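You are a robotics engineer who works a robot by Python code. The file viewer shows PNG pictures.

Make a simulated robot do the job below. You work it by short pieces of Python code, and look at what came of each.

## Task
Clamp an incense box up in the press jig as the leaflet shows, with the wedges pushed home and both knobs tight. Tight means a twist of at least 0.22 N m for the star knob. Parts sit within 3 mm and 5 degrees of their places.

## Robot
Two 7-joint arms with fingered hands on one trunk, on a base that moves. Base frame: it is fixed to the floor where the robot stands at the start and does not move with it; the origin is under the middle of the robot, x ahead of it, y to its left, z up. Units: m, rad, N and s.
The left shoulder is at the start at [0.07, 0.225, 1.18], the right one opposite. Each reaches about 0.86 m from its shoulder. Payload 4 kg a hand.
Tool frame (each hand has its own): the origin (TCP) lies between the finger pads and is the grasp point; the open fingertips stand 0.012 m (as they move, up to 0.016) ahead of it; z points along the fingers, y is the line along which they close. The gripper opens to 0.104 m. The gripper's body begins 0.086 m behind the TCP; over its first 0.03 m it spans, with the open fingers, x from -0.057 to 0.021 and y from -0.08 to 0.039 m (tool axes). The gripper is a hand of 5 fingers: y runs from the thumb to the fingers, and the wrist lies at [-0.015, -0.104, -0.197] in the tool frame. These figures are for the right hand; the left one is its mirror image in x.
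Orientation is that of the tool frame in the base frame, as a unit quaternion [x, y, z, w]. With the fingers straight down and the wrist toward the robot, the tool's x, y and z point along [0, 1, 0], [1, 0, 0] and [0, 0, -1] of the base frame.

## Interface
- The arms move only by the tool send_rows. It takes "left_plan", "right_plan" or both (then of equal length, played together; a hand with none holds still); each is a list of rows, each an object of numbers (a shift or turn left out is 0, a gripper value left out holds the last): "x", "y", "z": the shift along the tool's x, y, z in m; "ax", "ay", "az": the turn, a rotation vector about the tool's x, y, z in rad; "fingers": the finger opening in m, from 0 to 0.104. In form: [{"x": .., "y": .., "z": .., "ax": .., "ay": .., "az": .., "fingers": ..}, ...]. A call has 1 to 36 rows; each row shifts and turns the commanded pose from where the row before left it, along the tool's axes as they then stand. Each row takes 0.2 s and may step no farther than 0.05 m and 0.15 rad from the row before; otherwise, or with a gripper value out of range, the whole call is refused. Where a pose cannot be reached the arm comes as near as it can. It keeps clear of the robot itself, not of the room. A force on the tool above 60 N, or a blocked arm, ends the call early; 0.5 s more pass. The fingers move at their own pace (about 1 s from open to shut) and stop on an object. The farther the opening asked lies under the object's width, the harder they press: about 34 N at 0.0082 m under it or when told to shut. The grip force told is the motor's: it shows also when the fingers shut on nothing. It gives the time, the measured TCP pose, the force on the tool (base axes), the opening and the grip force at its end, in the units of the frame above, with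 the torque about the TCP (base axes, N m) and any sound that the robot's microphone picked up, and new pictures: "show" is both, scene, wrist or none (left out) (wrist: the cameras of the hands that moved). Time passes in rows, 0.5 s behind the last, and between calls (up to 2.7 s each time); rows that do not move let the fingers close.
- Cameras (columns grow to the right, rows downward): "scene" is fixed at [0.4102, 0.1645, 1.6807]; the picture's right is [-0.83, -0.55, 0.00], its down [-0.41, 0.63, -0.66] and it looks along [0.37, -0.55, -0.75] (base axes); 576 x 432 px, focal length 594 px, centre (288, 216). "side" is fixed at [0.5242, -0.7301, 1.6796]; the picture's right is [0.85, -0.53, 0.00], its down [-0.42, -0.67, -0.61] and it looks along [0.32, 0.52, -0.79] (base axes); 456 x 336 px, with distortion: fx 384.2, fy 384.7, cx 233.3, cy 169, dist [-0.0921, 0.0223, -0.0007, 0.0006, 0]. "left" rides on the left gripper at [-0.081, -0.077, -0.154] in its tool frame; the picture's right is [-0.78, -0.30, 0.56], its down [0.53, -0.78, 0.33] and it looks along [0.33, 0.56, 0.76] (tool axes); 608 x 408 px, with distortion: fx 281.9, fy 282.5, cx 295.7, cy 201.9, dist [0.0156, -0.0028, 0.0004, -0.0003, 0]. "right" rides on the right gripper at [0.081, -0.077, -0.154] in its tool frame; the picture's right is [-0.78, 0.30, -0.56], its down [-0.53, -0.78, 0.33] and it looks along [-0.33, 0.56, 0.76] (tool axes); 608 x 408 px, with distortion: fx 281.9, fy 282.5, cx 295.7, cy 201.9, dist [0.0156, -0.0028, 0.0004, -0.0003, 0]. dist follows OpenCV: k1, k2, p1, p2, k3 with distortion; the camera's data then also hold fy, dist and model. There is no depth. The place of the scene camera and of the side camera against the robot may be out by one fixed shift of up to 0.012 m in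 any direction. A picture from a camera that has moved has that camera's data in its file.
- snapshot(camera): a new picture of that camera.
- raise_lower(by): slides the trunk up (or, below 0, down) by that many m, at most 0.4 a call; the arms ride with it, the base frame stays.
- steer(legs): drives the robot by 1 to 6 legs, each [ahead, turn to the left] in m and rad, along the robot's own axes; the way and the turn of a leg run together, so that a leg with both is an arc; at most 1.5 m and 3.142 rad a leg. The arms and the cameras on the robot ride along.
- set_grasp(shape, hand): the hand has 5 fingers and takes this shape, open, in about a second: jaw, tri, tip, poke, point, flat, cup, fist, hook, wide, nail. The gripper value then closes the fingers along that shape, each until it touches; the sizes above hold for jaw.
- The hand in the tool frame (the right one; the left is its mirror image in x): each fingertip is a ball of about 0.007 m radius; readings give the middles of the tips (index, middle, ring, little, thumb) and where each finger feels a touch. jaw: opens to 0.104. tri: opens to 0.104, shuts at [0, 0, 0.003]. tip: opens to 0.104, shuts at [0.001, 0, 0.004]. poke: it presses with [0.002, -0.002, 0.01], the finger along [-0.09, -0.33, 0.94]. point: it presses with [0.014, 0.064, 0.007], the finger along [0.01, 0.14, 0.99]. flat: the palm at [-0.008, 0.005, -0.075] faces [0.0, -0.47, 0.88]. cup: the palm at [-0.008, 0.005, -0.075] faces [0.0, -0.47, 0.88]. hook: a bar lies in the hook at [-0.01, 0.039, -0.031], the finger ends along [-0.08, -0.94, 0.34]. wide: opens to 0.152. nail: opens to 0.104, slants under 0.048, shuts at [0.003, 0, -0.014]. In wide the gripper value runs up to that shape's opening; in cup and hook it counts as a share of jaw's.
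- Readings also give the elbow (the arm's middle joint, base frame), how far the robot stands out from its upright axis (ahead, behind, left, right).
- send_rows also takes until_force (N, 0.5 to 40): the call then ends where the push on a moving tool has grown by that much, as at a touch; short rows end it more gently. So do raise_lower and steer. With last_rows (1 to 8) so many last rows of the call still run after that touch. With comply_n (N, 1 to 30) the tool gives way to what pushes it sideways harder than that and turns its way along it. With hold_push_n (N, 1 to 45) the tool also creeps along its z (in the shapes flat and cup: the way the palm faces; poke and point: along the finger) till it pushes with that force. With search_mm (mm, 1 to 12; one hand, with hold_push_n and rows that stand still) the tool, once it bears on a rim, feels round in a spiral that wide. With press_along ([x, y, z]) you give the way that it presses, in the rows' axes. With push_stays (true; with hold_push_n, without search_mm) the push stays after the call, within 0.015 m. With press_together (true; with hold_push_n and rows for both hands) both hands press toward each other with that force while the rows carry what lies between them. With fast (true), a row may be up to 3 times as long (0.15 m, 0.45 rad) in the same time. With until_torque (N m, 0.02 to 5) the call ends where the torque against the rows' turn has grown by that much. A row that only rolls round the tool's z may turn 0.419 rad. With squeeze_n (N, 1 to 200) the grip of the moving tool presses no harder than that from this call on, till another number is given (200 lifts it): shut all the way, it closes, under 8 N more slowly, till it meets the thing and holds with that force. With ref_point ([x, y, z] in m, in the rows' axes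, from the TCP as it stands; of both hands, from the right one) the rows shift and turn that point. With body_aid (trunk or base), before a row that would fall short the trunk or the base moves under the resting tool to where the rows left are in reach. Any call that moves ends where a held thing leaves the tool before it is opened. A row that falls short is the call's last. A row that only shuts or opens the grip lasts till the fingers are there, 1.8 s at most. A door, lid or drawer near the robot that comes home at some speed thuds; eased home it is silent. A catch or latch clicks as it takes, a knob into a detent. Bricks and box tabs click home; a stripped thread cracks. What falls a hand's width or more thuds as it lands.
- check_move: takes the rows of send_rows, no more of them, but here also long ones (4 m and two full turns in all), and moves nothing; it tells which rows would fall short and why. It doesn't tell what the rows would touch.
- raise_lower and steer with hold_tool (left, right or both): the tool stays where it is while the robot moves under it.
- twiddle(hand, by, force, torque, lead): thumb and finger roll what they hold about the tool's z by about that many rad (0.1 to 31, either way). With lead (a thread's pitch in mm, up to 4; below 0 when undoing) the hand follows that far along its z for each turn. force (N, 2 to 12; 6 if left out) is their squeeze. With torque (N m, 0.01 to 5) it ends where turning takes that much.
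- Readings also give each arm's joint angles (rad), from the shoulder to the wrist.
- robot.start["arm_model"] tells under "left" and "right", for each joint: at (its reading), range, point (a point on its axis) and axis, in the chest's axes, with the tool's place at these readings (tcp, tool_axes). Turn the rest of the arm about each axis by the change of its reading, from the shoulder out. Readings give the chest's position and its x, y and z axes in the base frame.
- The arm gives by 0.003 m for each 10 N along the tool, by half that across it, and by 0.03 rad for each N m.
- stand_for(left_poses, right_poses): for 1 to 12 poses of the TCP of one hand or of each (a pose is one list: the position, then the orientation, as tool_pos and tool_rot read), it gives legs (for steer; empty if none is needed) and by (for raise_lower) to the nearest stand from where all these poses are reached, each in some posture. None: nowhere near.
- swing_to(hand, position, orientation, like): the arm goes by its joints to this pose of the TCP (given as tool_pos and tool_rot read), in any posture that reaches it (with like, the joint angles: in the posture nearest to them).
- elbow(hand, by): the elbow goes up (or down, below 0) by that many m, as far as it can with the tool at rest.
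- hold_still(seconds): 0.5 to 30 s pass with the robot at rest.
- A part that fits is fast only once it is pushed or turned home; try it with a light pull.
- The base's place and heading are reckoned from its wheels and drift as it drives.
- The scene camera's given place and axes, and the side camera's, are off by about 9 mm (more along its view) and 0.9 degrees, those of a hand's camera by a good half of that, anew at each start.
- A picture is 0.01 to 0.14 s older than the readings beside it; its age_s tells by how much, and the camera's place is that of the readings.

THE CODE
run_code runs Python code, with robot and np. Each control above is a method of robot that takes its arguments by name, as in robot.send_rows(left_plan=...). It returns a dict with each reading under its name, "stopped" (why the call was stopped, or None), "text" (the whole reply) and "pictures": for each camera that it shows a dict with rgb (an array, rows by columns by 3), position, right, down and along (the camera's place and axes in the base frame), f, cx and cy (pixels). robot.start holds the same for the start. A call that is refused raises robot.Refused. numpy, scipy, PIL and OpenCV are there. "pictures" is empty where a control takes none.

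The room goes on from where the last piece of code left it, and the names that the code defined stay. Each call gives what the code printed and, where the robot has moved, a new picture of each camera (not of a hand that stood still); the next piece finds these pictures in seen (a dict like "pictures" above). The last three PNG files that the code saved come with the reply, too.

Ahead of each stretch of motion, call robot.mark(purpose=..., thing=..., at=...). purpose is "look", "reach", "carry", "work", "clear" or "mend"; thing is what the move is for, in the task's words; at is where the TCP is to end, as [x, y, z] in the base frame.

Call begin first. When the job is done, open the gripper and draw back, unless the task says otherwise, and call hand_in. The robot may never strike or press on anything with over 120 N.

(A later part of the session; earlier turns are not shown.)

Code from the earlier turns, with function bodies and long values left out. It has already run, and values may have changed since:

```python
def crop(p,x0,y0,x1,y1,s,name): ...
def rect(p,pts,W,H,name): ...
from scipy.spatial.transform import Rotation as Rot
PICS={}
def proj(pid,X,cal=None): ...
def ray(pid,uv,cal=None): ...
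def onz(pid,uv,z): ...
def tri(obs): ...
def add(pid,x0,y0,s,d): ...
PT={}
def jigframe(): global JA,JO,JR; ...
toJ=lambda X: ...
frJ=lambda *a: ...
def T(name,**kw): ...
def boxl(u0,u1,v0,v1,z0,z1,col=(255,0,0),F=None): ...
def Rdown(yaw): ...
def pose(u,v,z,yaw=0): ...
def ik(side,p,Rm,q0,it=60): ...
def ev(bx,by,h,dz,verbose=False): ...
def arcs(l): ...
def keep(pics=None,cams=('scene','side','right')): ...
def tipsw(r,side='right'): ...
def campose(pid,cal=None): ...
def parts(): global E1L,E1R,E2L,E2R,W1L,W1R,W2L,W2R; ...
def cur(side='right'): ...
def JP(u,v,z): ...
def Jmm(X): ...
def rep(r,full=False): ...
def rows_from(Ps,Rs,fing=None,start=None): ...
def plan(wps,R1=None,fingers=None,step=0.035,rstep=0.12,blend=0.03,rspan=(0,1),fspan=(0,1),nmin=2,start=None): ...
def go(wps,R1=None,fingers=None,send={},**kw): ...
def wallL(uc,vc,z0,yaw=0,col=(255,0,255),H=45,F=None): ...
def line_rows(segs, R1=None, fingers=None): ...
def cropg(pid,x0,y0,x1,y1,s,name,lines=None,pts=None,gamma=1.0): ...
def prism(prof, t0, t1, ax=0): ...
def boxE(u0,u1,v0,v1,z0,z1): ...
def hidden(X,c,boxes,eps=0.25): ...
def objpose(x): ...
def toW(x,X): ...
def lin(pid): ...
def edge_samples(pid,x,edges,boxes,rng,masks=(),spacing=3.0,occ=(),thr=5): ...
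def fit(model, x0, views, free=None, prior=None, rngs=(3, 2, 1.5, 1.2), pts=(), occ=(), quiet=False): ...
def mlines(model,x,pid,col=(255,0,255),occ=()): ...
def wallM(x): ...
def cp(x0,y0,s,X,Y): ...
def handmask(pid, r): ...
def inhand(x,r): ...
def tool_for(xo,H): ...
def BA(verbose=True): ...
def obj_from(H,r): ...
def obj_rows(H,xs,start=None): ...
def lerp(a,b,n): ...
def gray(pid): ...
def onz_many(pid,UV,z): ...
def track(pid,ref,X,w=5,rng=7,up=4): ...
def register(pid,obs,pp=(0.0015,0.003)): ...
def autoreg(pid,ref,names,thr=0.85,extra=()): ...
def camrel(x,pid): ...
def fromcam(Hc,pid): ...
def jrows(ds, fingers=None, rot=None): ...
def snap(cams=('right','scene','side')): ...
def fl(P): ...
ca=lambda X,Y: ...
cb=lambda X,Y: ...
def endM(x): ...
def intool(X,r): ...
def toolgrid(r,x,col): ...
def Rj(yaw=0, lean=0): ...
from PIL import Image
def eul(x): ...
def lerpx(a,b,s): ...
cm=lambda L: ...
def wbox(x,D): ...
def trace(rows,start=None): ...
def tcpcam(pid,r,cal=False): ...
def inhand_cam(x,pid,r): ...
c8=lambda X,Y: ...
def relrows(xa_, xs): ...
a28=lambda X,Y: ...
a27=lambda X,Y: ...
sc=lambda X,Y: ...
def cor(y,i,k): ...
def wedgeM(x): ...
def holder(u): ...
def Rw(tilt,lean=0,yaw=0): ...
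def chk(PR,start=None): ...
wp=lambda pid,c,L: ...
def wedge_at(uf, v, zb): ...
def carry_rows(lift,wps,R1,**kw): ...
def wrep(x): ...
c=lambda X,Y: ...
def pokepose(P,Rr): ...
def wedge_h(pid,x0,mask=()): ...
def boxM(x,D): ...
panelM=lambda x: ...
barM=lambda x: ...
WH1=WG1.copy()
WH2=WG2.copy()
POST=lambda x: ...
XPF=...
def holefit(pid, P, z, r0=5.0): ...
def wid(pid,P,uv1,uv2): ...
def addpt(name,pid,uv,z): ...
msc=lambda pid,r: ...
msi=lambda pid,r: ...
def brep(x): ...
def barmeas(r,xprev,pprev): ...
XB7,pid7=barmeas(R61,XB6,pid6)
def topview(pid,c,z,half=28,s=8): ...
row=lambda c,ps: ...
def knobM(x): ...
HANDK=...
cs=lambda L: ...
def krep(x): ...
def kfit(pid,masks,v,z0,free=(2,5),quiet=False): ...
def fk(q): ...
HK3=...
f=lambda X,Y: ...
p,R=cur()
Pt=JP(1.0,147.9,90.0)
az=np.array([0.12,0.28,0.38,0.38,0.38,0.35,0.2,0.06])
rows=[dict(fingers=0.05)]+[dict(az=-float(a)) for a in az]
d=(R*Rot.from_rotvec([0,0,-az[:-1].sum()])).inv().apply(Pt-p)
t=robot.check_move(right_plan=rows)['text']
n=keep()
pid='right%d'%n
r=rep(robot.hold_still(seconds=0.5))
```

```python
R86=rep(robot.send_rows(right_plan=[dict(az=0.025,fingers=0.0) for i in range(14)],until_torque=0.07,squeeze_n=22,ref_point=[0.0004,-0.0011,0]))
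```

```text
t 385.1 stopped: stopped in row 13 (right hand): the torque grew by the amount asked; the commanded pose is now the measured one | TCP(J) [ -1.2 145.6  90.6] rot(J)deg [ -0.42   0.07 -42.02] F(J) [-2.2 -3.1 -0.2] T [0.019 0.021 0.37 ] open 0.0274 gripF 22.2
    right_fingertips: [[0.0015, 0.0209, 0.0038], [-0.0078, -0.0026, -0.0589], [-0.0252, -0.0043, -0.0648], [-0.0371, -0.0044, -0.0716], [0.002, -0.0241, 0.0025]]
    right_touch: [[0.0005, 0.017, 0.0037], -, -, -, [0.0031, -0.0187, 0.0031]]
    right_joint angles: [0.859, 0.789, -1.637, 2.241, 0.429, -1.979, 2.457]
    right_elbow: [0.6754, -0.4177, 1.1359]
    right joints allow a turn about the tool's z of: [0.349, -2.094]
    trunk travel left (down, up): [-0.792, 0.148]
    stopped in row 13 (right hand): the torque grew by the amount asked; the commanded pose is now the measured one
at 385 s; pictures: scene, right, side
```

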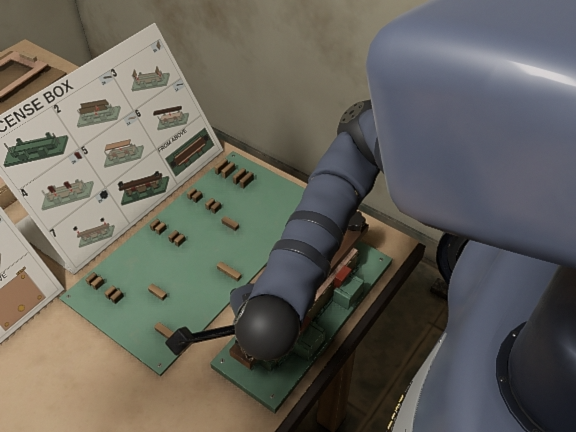

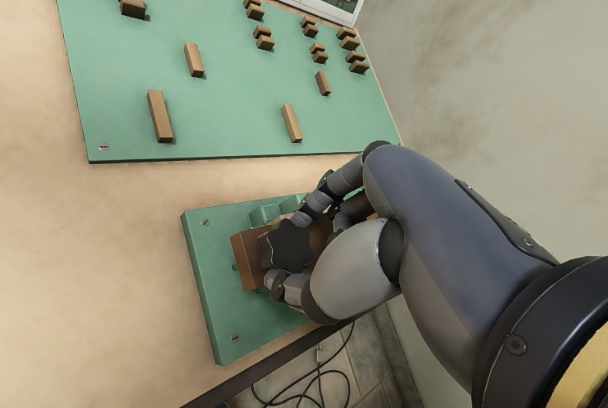

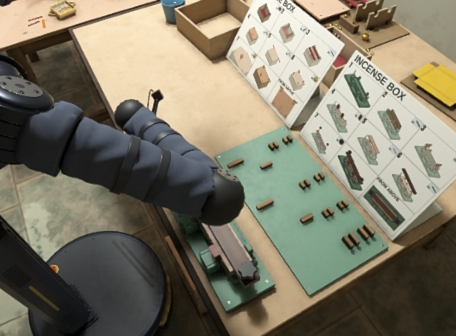

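```python
P2_=JP(1.0,-149.0,90.3)
rows=[dict(fingers=0.05)]+carry_rows([4,12],[JP(0,132,124),JP(1,-136,126),JP(1,-149,112),P2_],Rj(1,0),step=0.035,blend=0.02,rspan=(0,0.8))
print(len(rows),[tuple(int(v) for v in np.round(Jmm(a))) for a,b in trace(rows,cur())])
t=robot.check_move(right_plan=rows+[dict(az=0.05)]*12)['text']; print(t)
if t.startswith('every row is in reach'):
    robot.mark(purpose='reach',thing='second knob',at=[float(v) for v in P2_])
    R87=rep(robot.send_rows(right_plan=rows))
```

```text
16 [(-1, 146, 91), (-1, 146, 95), (-1, 146, 107), (0, 134, 118), (0, 116, 124), (0, 88, 124), (0, 55, 125), (0, 22, 125), (1, -11, 125), (1, -45, 125), (1, -78, 126), (1, -111, 126), (1, -138, 122), (1, -148, 106), (1, -149, 94), (1, -149, 90)]
every row is in reach
right fingertips at the last pose, as now bent (base frame): [[0.728, -0.483, 0.883], [0.703, -0.476, 0.946], [0.692, -0.489, 0.952], [0.684, -0.498, 0.958], [0.692, -0.455, 0.884]]
t 389.6 stopped: None | TCP(J) [   0.1 -149.5   89.7] rot(J)deg [ 0.25 -0.24  0.4 ] F(J) [ 0.9  1.2 -0.6] T [-0.04  -0.012  0.02 ] open 0.0497 gripF 0.1
    right_fingertips: [[0.0, 0.0324, 0.0043], [-0.009, -0.005, -0.0476], [-0.0249, -0.0071, -0.0549], [-0.0366, -0.008, -0.0616], [-0.0005, -0.0335, 0.0031]]
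    right_joint angles: [1.045, 1.874, -2.04, 2.077, -0.157, -0.387, 1.803]
    right_elbow: [0.4448, -0.5728, 1.3326]
    right joints allow a turn about the tool's z of: [2.094, -5.411]
    trunk travel left (down, up): [-0.792, 0.148]
at 390 s; pictures: scene, right, side
```

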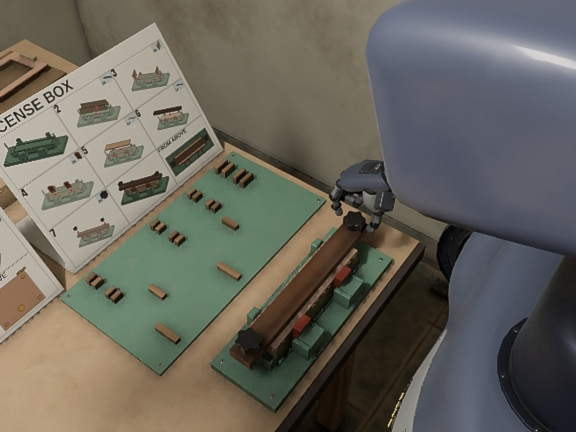

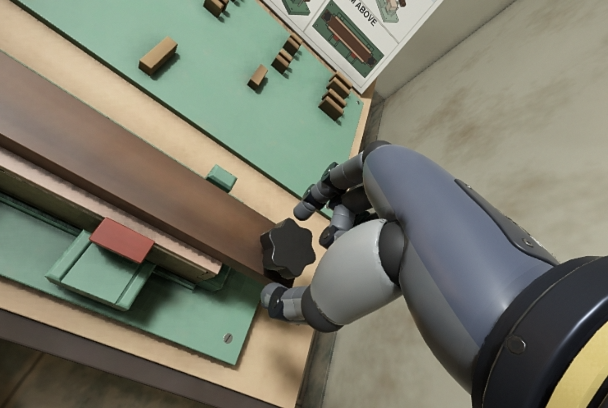

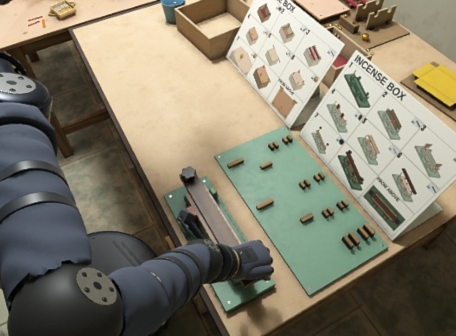

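```python
n=keep(); pid='right%d'%n
xk17=fit(knobM,np.array([0,-148,92.5,0,0,0]),{pid:HK3},free=[0,1,2,5],rngs=(4,3,2,1.5,1.2))
print(inhand_cam(xk17,pid,R87)[0]*1000,Jmm(tcpcam(pid,R87,True)))
cropg(pid,200,170,400,350,5,'a.png',gamma=0.6,lines=mlines(knobM,xk17,pid))
for p_ in ['scene77','scene%d'%n,'side77','side%d'%n]: kfit(p_,[],148,92.5)
for p_ in ['scene%d'%n,'scene81']: kfit(p_,[],-148,92.5)
cropg('scene%d'%n,200,195,400,415,5,'b.png',gamma=0.7)
```

```text
kept ['scene84', 'side84', 'right84']
fit [   0.12 -147.78   90.03    0.      0.      1.01] 
   sd [0.25 0.24 0.49 0.42] {'right84': 52} med res px 0.15
[ 1.0639 -1.0383 -2.2254] [   1.1709 -148.8235   87.8001]
scene77 score 41 [  0.   148.    93.64   0.     0.    60.34]
scene84 score 40 [  0.   148.    92.79   0.     0.    25.04]
side77 score 46 [  0.   148.    92.88   0.     0.    59.88]
side84 score 40 [  0.   148.    92.09   0.     0.    24.5 ]
scene84 score 45 [   0.   -148.     91.41    0.      0.      2.44]
scene81 score 46 [   0.   -148.     91.57    0.      0.     -0.14]
at 390 s; pictures: a.png, b.png
```

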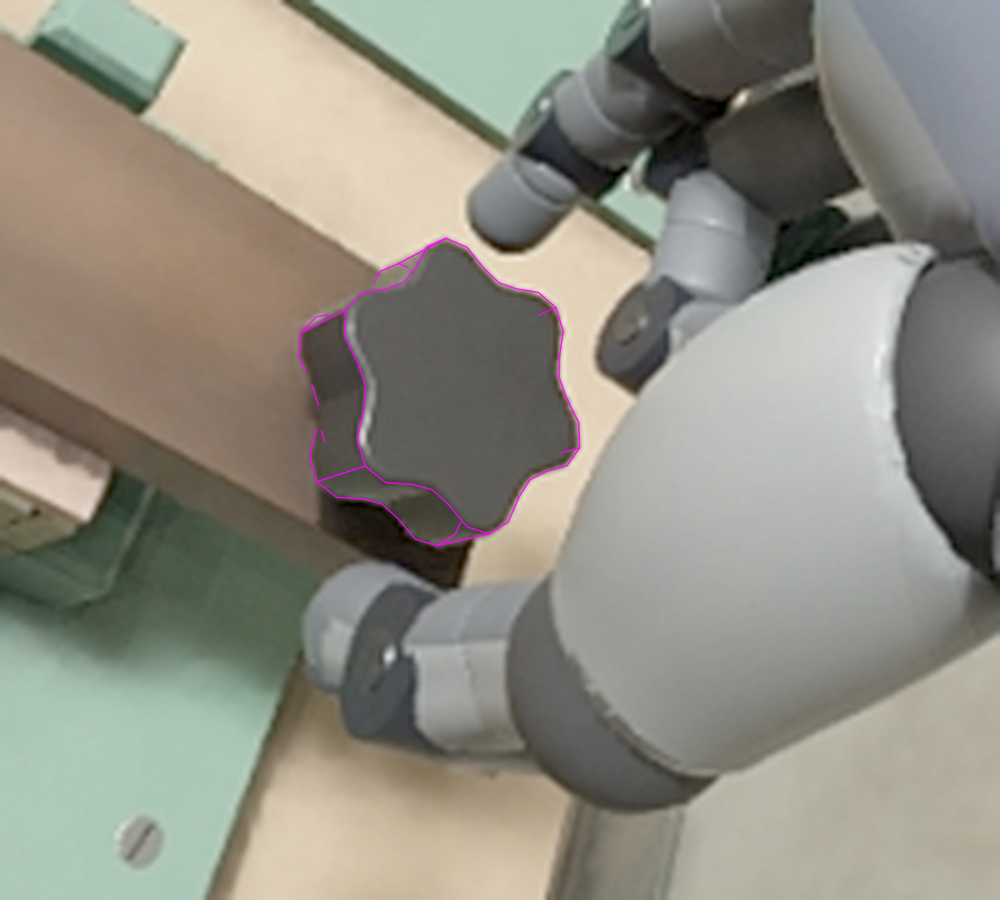

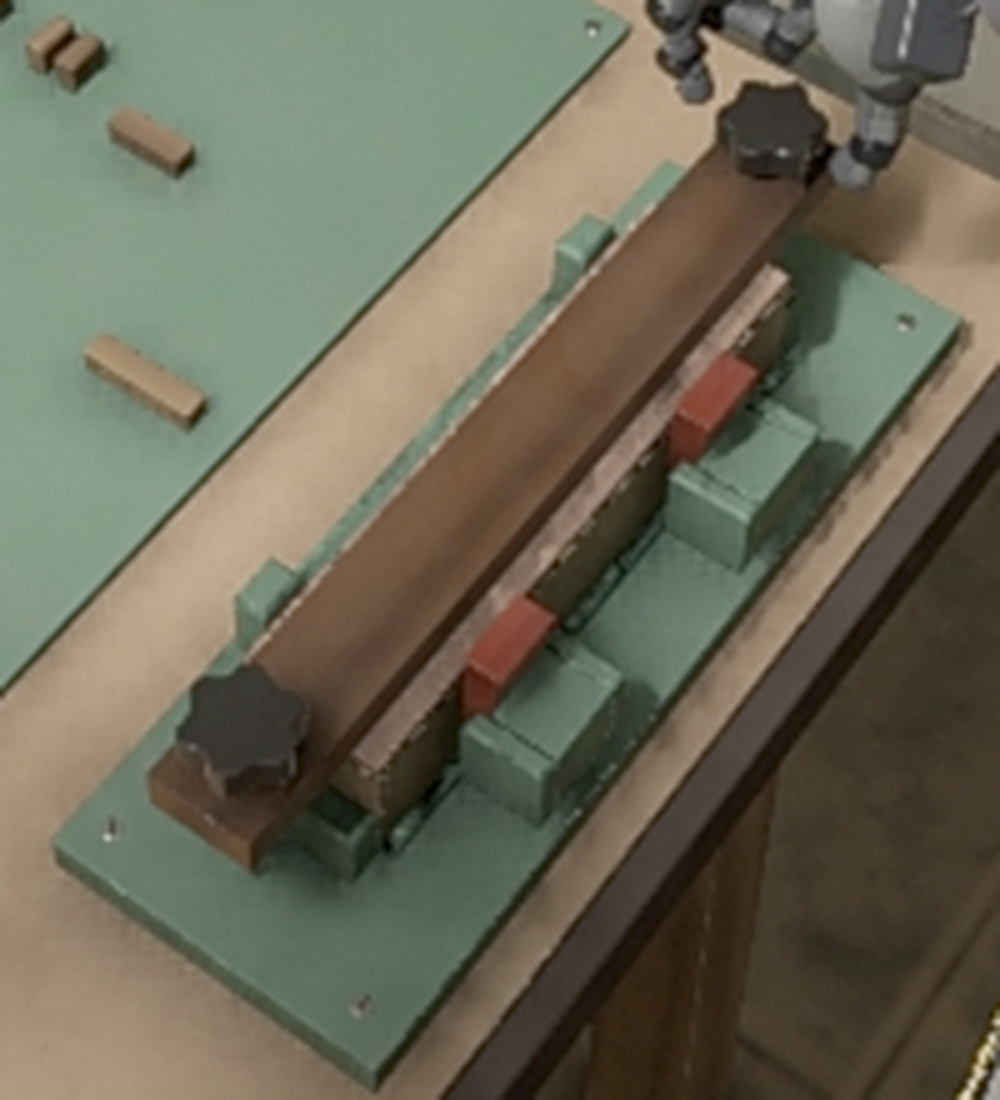

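```python
robot.mark(purpose='work',thing='second knob',at=[float(v) for v in JP(0.3,-149.5,89.7)])
r=rep(robot.send_rows(right_plan=[dict(x=-0.0003,fingers=0.038),dict(fingers=0.0)],squeeze_n=20))
if 0.025<r['right_opening']<0.036:
    base=float(r['right_wrist_torque'][2])
    R88=rep(robot.send_rows(right_plan=[dict(az=0.02,fingers=0.0) for i in range(34)],until_torque=float(np.clip(0.33-base,0.25,0.36)),ref_point=[0.0003,-0.001,0]))
```

```text
t 390.9 stopped: None | TCP(J) [  -0.3 -148.8   88.7] rot(J)deg [ 0.41 -0.07  0.4 ] F(J) [ 0.7  1.6 -0.7] T [0.02  0.011 0.06 ] open 0.0319 gripF 19.8
    right_fingertips: [[0.0006, 0.0217, 0.0032], [-0.0089, -0.0039, -0.0524], [-0.0242, -0.0068, -0.0597], [-0.036, -0.0068, -0.0657], [-0.0001, -0.0229, 0.0036]]
    right_touch: [[0.0006, 0.0159, 0.0036], -, -, -, [-0.0002, -0.0179, 0.0034]]
    right_joint angles: [1.044, 1.874, -2.04, 2.079, -0.155, -0.389, 1.801]
    right_elbow: [0.4442, -0.5741, 1.3327]
    right joints allow a turn about the tool's z of: [2.094, -5.411]
    trunk travel left (down, up): [-0.796, 0.144]
t 394.3 stopped: stopped in row 11 (right hand): the torque grew by the amount asked; the commanded pose is now the measured one | TCP(J) [   0.7 -146.8   89.1] rot(J)deg [ 0.41 -0.24 -9.75] F(J) [ 1.4 -0.7  0.8] T [ 0.053 -0.068  0.29 ] open 0.0308 gripF 20.0
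    right_fingertips: [[0.0014, 0.0222, 0.0041], [-0.0092, -0.0027, -0.0595], [-0.0243, -0.0048, -0.0647], [-0.0376, -0.0059, -0.0704], [-0.0028, -0.0223, 0.0019]]
    right_touch: [[0.0009, 0.0185, 0.0043], -, -, -, [-0.0023, -0.0176, 0.0026]]
    right_joint angles: [1.061, 1.855, -2.059, 2.126, -0.091, -0.555, 1.885]
    right_elbow: [0.4518, -0.5742, 1.3308]
    right joints allow a turn about the tool's z of: [1.92, -5.585]
    trunk travel left (down, up): [-0.796, 0.144]
    stopped in row 11 (right hand): the torque grew by the amount asked; the commanded pose is now the measured one
at 394 s; pictures: scene, right, side
```

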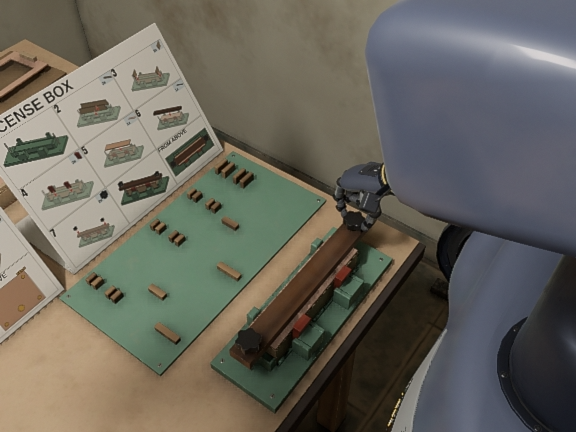

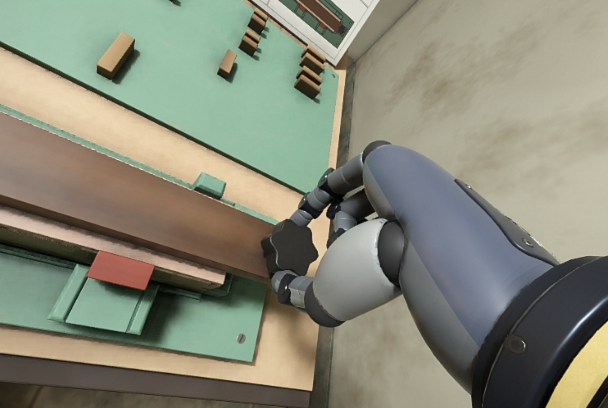

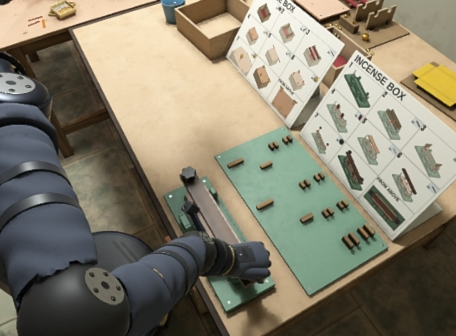

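```python
n=keep(); pid='right%d'%n
xk18=fit(knobM,np.array([0,-148,91,0,0,-2]),{pid:HANDK},free=[0,1,2,5],rngs=(4,3,2,1.5,1.2))
print(inhand_cam(xk18,pid,R88)[0]*1000)
kfit('scene%d'%n,[],-148,92)
cropg(pid,200,170,400,350,5,'a.png',gamma=0.6,lines=mlines(knobM,xk18,pid))
r=rep(robot.hold_still(seconds=0.5))
```

```text
kept ['scene85', 'side85', 'right85']
fit [   1.62 -147.99   92.12    0.      0.      0.13] 
   sd [0.26 0.33 0.59 0.45] {'right85': 32} med res px 0.1
[ 0.0376 -0.1639 -2.8299]
scene85 score 41 [   0.   -148.     91.69    0.      0.     -0.04]
t 394.8 stopped: None | TCP(J) [   0.8 -147.    89.1] rot(J)deg [ 0.41 -0.24 -9.75] F(J) [ 0.5 -1.   0.8] T [-0.018 -0.051  0.36 ] open 0.0308 gripF 19.8
    right_mean force: [0.96, -0.77, 0.46]
    right_fingertips: [[0.0014, 0.0222, 0.0041], [-0.0092, -0.0027, -0.0595], [-0.0243, -0.0048, -0.0647], [-0.0376, -0.0059, -0.0704], [-0.0024, -0.0224, 0.0021]]
    right_touch: [[0.001, 0.0183, 0.0043], -, -, -, [-0.0013, -0.0171, 0.0022]]
    right_joint angles: [1.061, 1.855, -2.059, 2.126, -0.091, -0.555, 1.885]
    right_elbow: [0.4518, -0.5742, 1.3308]
    trunk travel left (down, up): [-0.796, 0.144]
at 395 s; pictures: scene, side, a.png
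```

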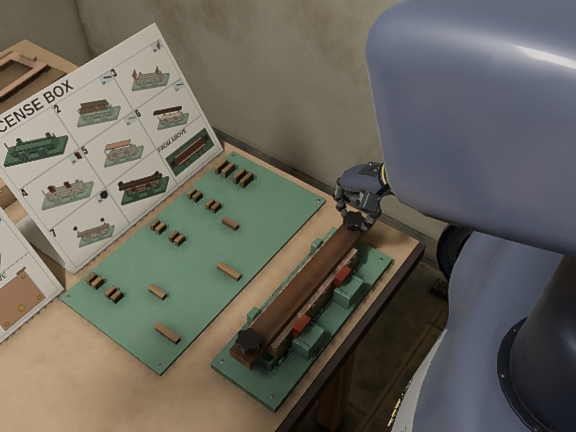

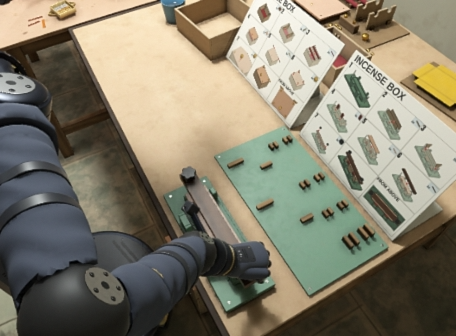

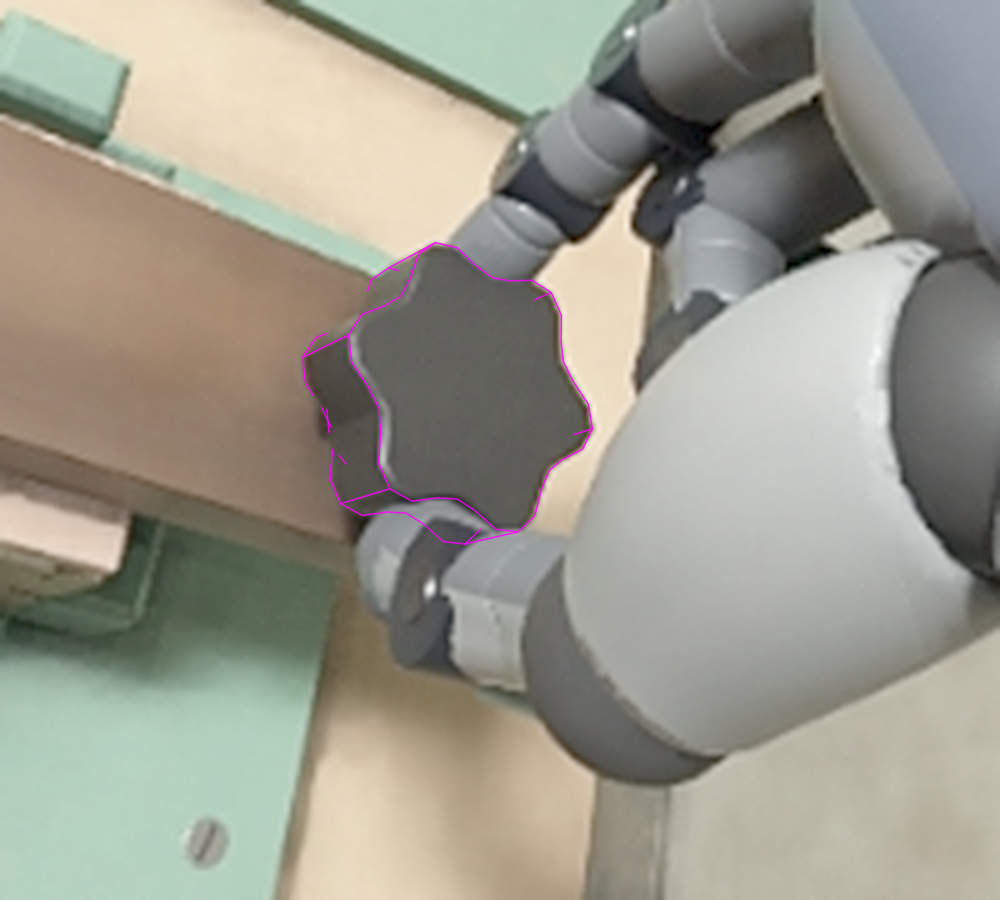

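```python
Pe=JP(-30,-165,250)
rows=[dict(fingers=0.052)]+carry_rows([5,14],[JP(0,-148,160),Pe],Rj(0,0),step=0.035,blend=0.04)
for r_ in rows[3:]: r_['fingers']=0.104
t=robot.check_move(right_plan=rows)['text']; print(len(rows),t)
if t.startswith('every row is in reach'):
    robot.mark(purpose='clear',thing='press jig',at=[float(v) for v in Pe])
    R89=rep(robot.send_rows(right_plan=rows))
```

```text
9 every row is in reach
right fingertips at the last pose, as now bent (base frame): [[0.701, -0.487, 1.045], [0.677, -0.496, 1.108], [0.673, -0.512, 1.114], [0.671, -0.524, 1.119], [0.656, -0.488, 1.047]]
t 397.9 stopped: None | TCP(J) [ -30.2 -166.8  251.8] rot(J)deg [ 0.24  0.09 -0.74] F(J) [-0.8 -0.5  0.4] T [ 0.001 -0.02   0.01 ] open 0.0965 gripF 0.1
    right_fingertips: [[-0.0004, 0.0575, 0.0026], [-0.0095, -0.0038, -0.0478], [-0.0248, -0.0069, -0.0555], [-0.0358, -0.0083, -0.0606], [0.0001, -0.06, 0.0021]]
    right_joint angles: [0.602, 2.379, -1.475, 2.337, 0.394, -0.134, 1.473]
    right_elbow: [0.3804, -0.5113, 1.4888]
    right joints allow a turn about the tool's z of: [2.269, -6.283]
    trunk travel left (down, up): [-0.796, 0.144]
at 398 s; pictures: scene, right, side
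```

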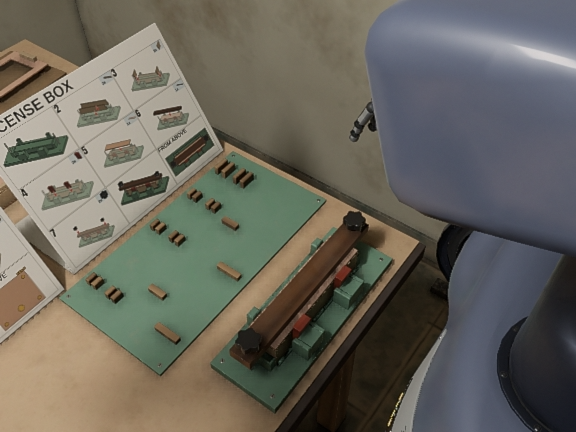

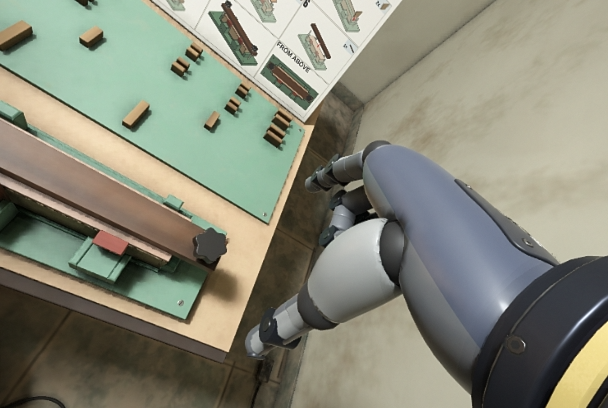

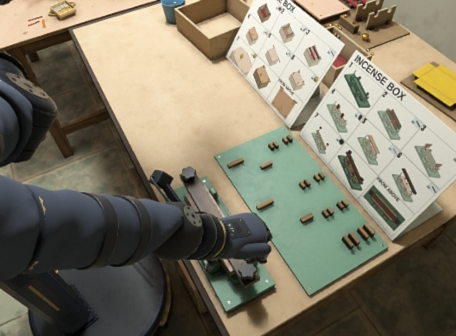

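```python
n=keep(); sc='scene%d'%n
print(WH1,WH2,XPF,XB7)
for p_ in [sc]: kfit(p_,[],148,92.5); kfit(p_,[],-148,92.5)
xb=fit(barM,XB7,{sc:[]},free=[0,1,2,3,5],prior=[2,2,2,1,1,1])
L=mlines(wedgeM,WH1,sc)+mlines(wedgeM,WH2,sc)+mlines(panelM,XPF,sc,(255,255,0))+mlines(barM,xb,sc,(0,255,255))
cropg(sc,200,195,400,415,5,'a.png',gamma=0.7,lines=L)
register('right84',[(PT['J4'],np.array([200+140/5,170+841/5]))])
L=mlines(wedgeM,WH1,'right84')+mlines(wedgeM,WH2,'right84')+mlines(panelM,XPF,'right84',(255,255,0))
cropg('right84',0,100,330,380,3.5,'b.png',gamma=0.7,lines=L)
a=PICS[sc][1]['rgb'].astype(float); b=PICS['scene71'][1]['rgb'].astype(float); c=PICS['scene0'][1]['rgb'].astype(float)
D=np.concatenate([np.clip(np.abs(a-b)*4,0,255),np.clip(np.abs(a-c)*4,0,255)],1).astype(np.uint8)
Image.fromarray(D).resize((1728,648)).save('c.png')
```

```text
kept ['scene86', 'side86', 'right86']
[-35.9872  60.5     56.5     -0.2012  -4.1805   0.2854] [-35.9872 -59.4     56.5     -0.2012  -4.1805   0.2854] [ 0.7074 -0.5006 51.2468 -0.1472 -0.8521 -0.1385] [ 0.0408 -0.1509 69.1502  0.1354  0.2336 -0.3772]
scene86 score 41 [  0.   148.    92.71   0.     0.    24.9 ]
scene86 score 47 [   0.   -148.     91.51    0.      0.      1.4 ]
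fit [ 2.85 -2.56 63.33 -0.1   0.23 -0.14] 
   sd [0.96 1.19 2.48 0.47 0.18] {'scene86': 178} med res px 0.14
reg right84 shift(J,mm) [ 0.  -0.7  0.3] rot mrad [-0.2  0.6 -0.3] res [0.]
at 398 s; pictures: a.png, b.png, c.png
```

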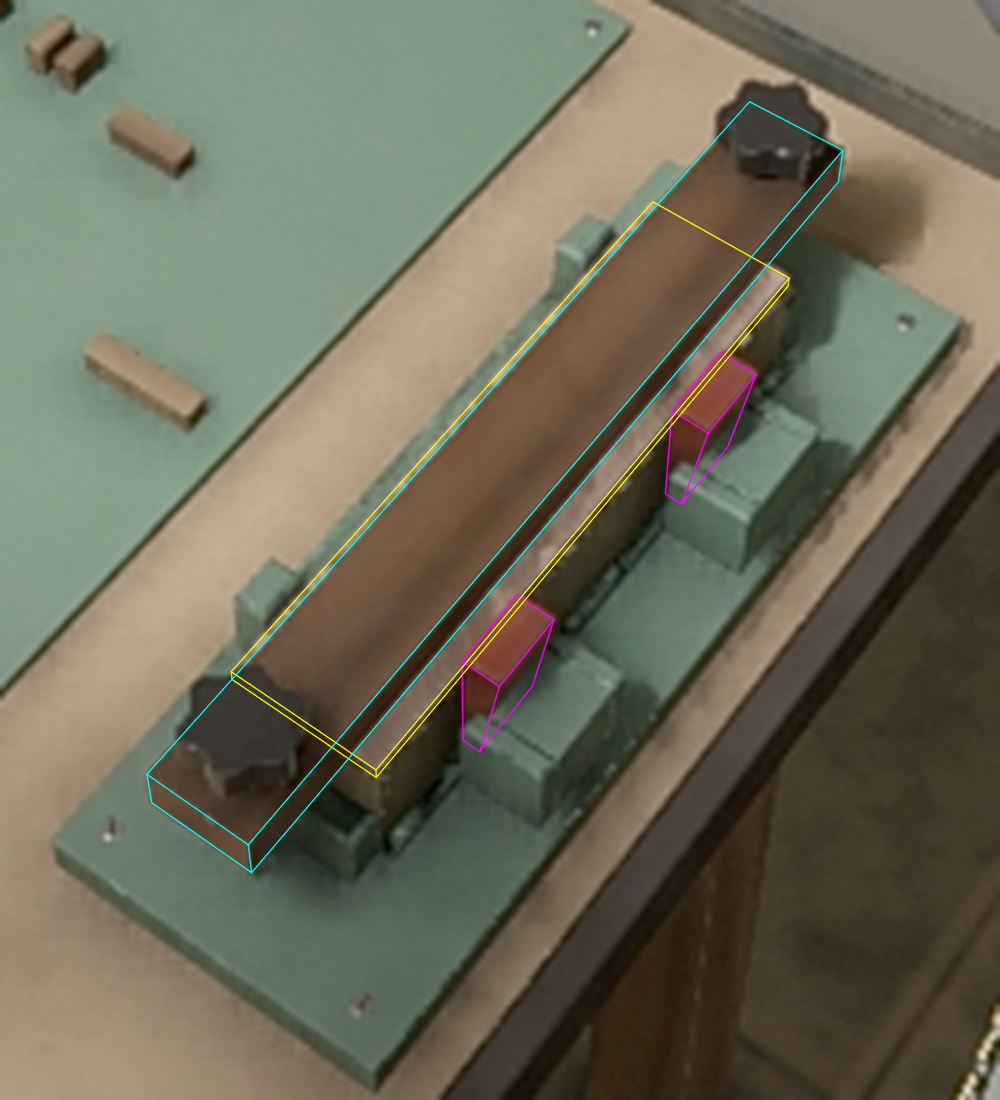

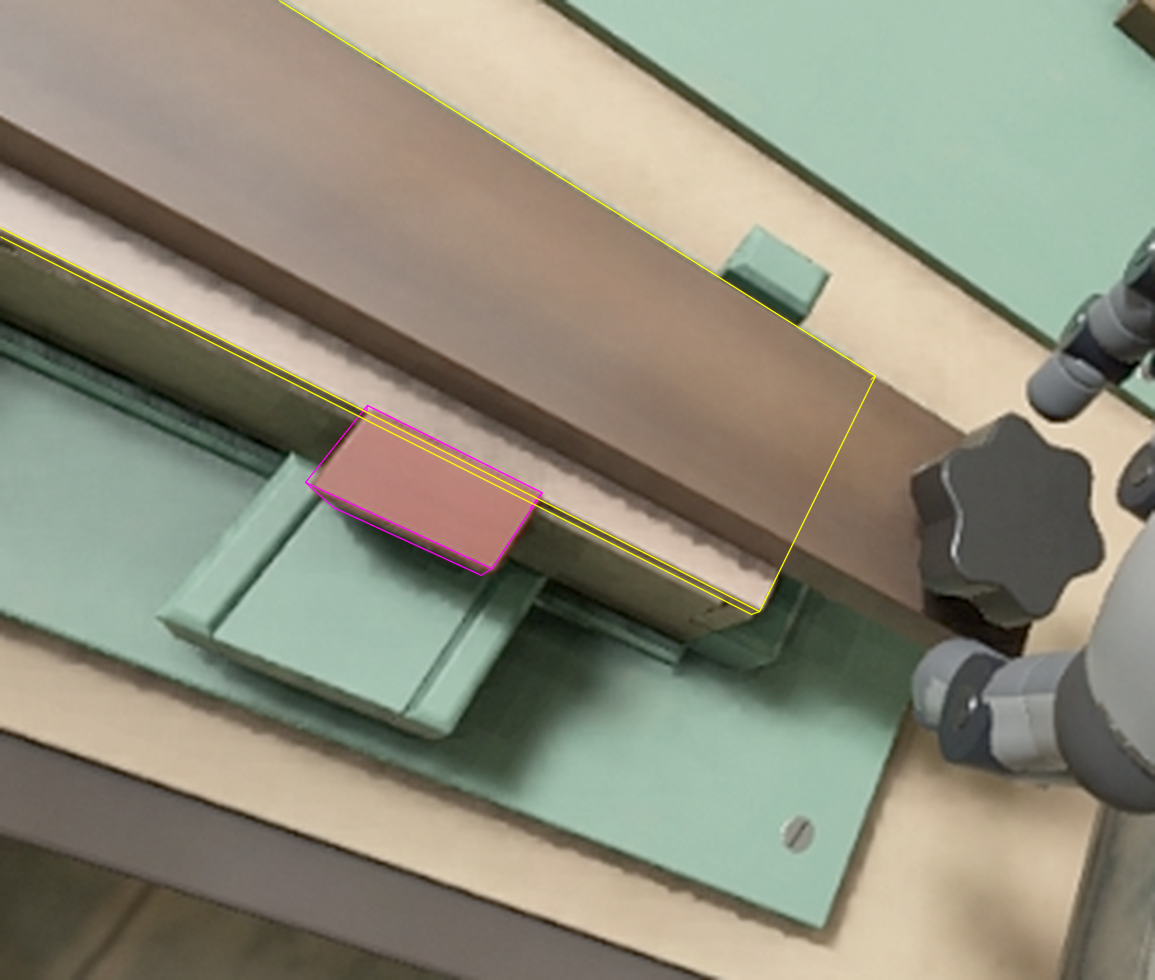

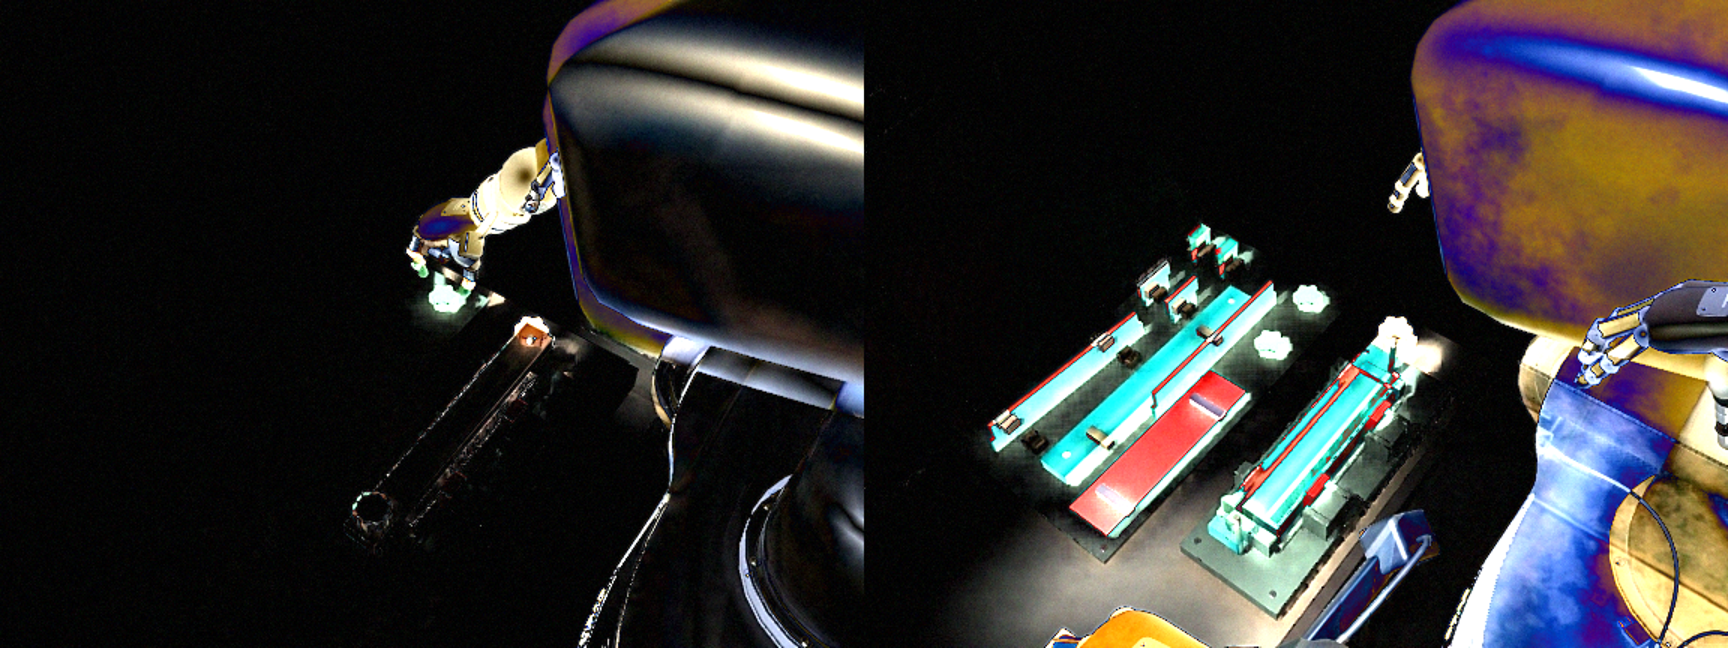

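```python
for p_ in ['scene71',sc]:
    print(p_)
    for W in (WH1,WH2):
        x=fit(wedgeM,W,{p_:[]},free=[2],rngs=(1.2,1.0),quiet=True); print('  wedge top z',round(x[2],2))
    x=fit(barM,XB7,{p_:[]},free=[0,1,5],rngs=(1.5,1.2),quiet=True); print('  bar',np.round(x,2))
    x=fit(panelM,XPF,{p_:[]},free=[0,1,5],rngs=(1.2,1.0),quiet=True); print('  panel',np.round(x,2))
ims=[]
for p_ in ['scene71',sc]:
    a=np.array(Image.fromarray(PICS[p_][1]['rgb']).crop((265,240,375,375)).resize((770,945),Image.LANCZOS)); ims.append((255*(a/255.)**0.7).astype(np.uint8))
Image.fromarray(np.concatenate(ims,1)).save('a.png')
for p_ in ['right73','right76','right84','right85']:
    x=fit(wedgeM,WH2,{p_:[]},free=[0,1,2],rngs=(2,1.5,1.2),quiet=True,prior=[1,1,3,1,1,1]); print(p_,np.round(x[:3],2))
cropg('side84',130,140,300,320,6,'b.png',gamma=0.8)
cropg('right86',230,0,380,130,7,'c.png',gamma=0.9)
```

```text
scene71
  wedge top z 56.17
  wedge top z 56.01
  bar [-0.02 -0.39 69.15  0.14  0.23 -0.37]
  panel [ 1.33 -0.82 51.25 -0.15 -0.85 -0.24]
scene86
  wedge top z 56.89
  wedge top z 56.67
  bar [ 0.61 -0.19 69.15  0.14  0.23 -0.06]
  panel [ 1.69 -0.61 51.25 -0.15 -0.85  0.03]
right73 [-35.61 -59.56  55.68]
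right76 [-35.63 -59.59  56.21]
right84 [-35.72 -59.79  54.81]
right85 [-34.79 -59.16  58.94]
at 398 s; pictures: a.png, b.png, c.png
```

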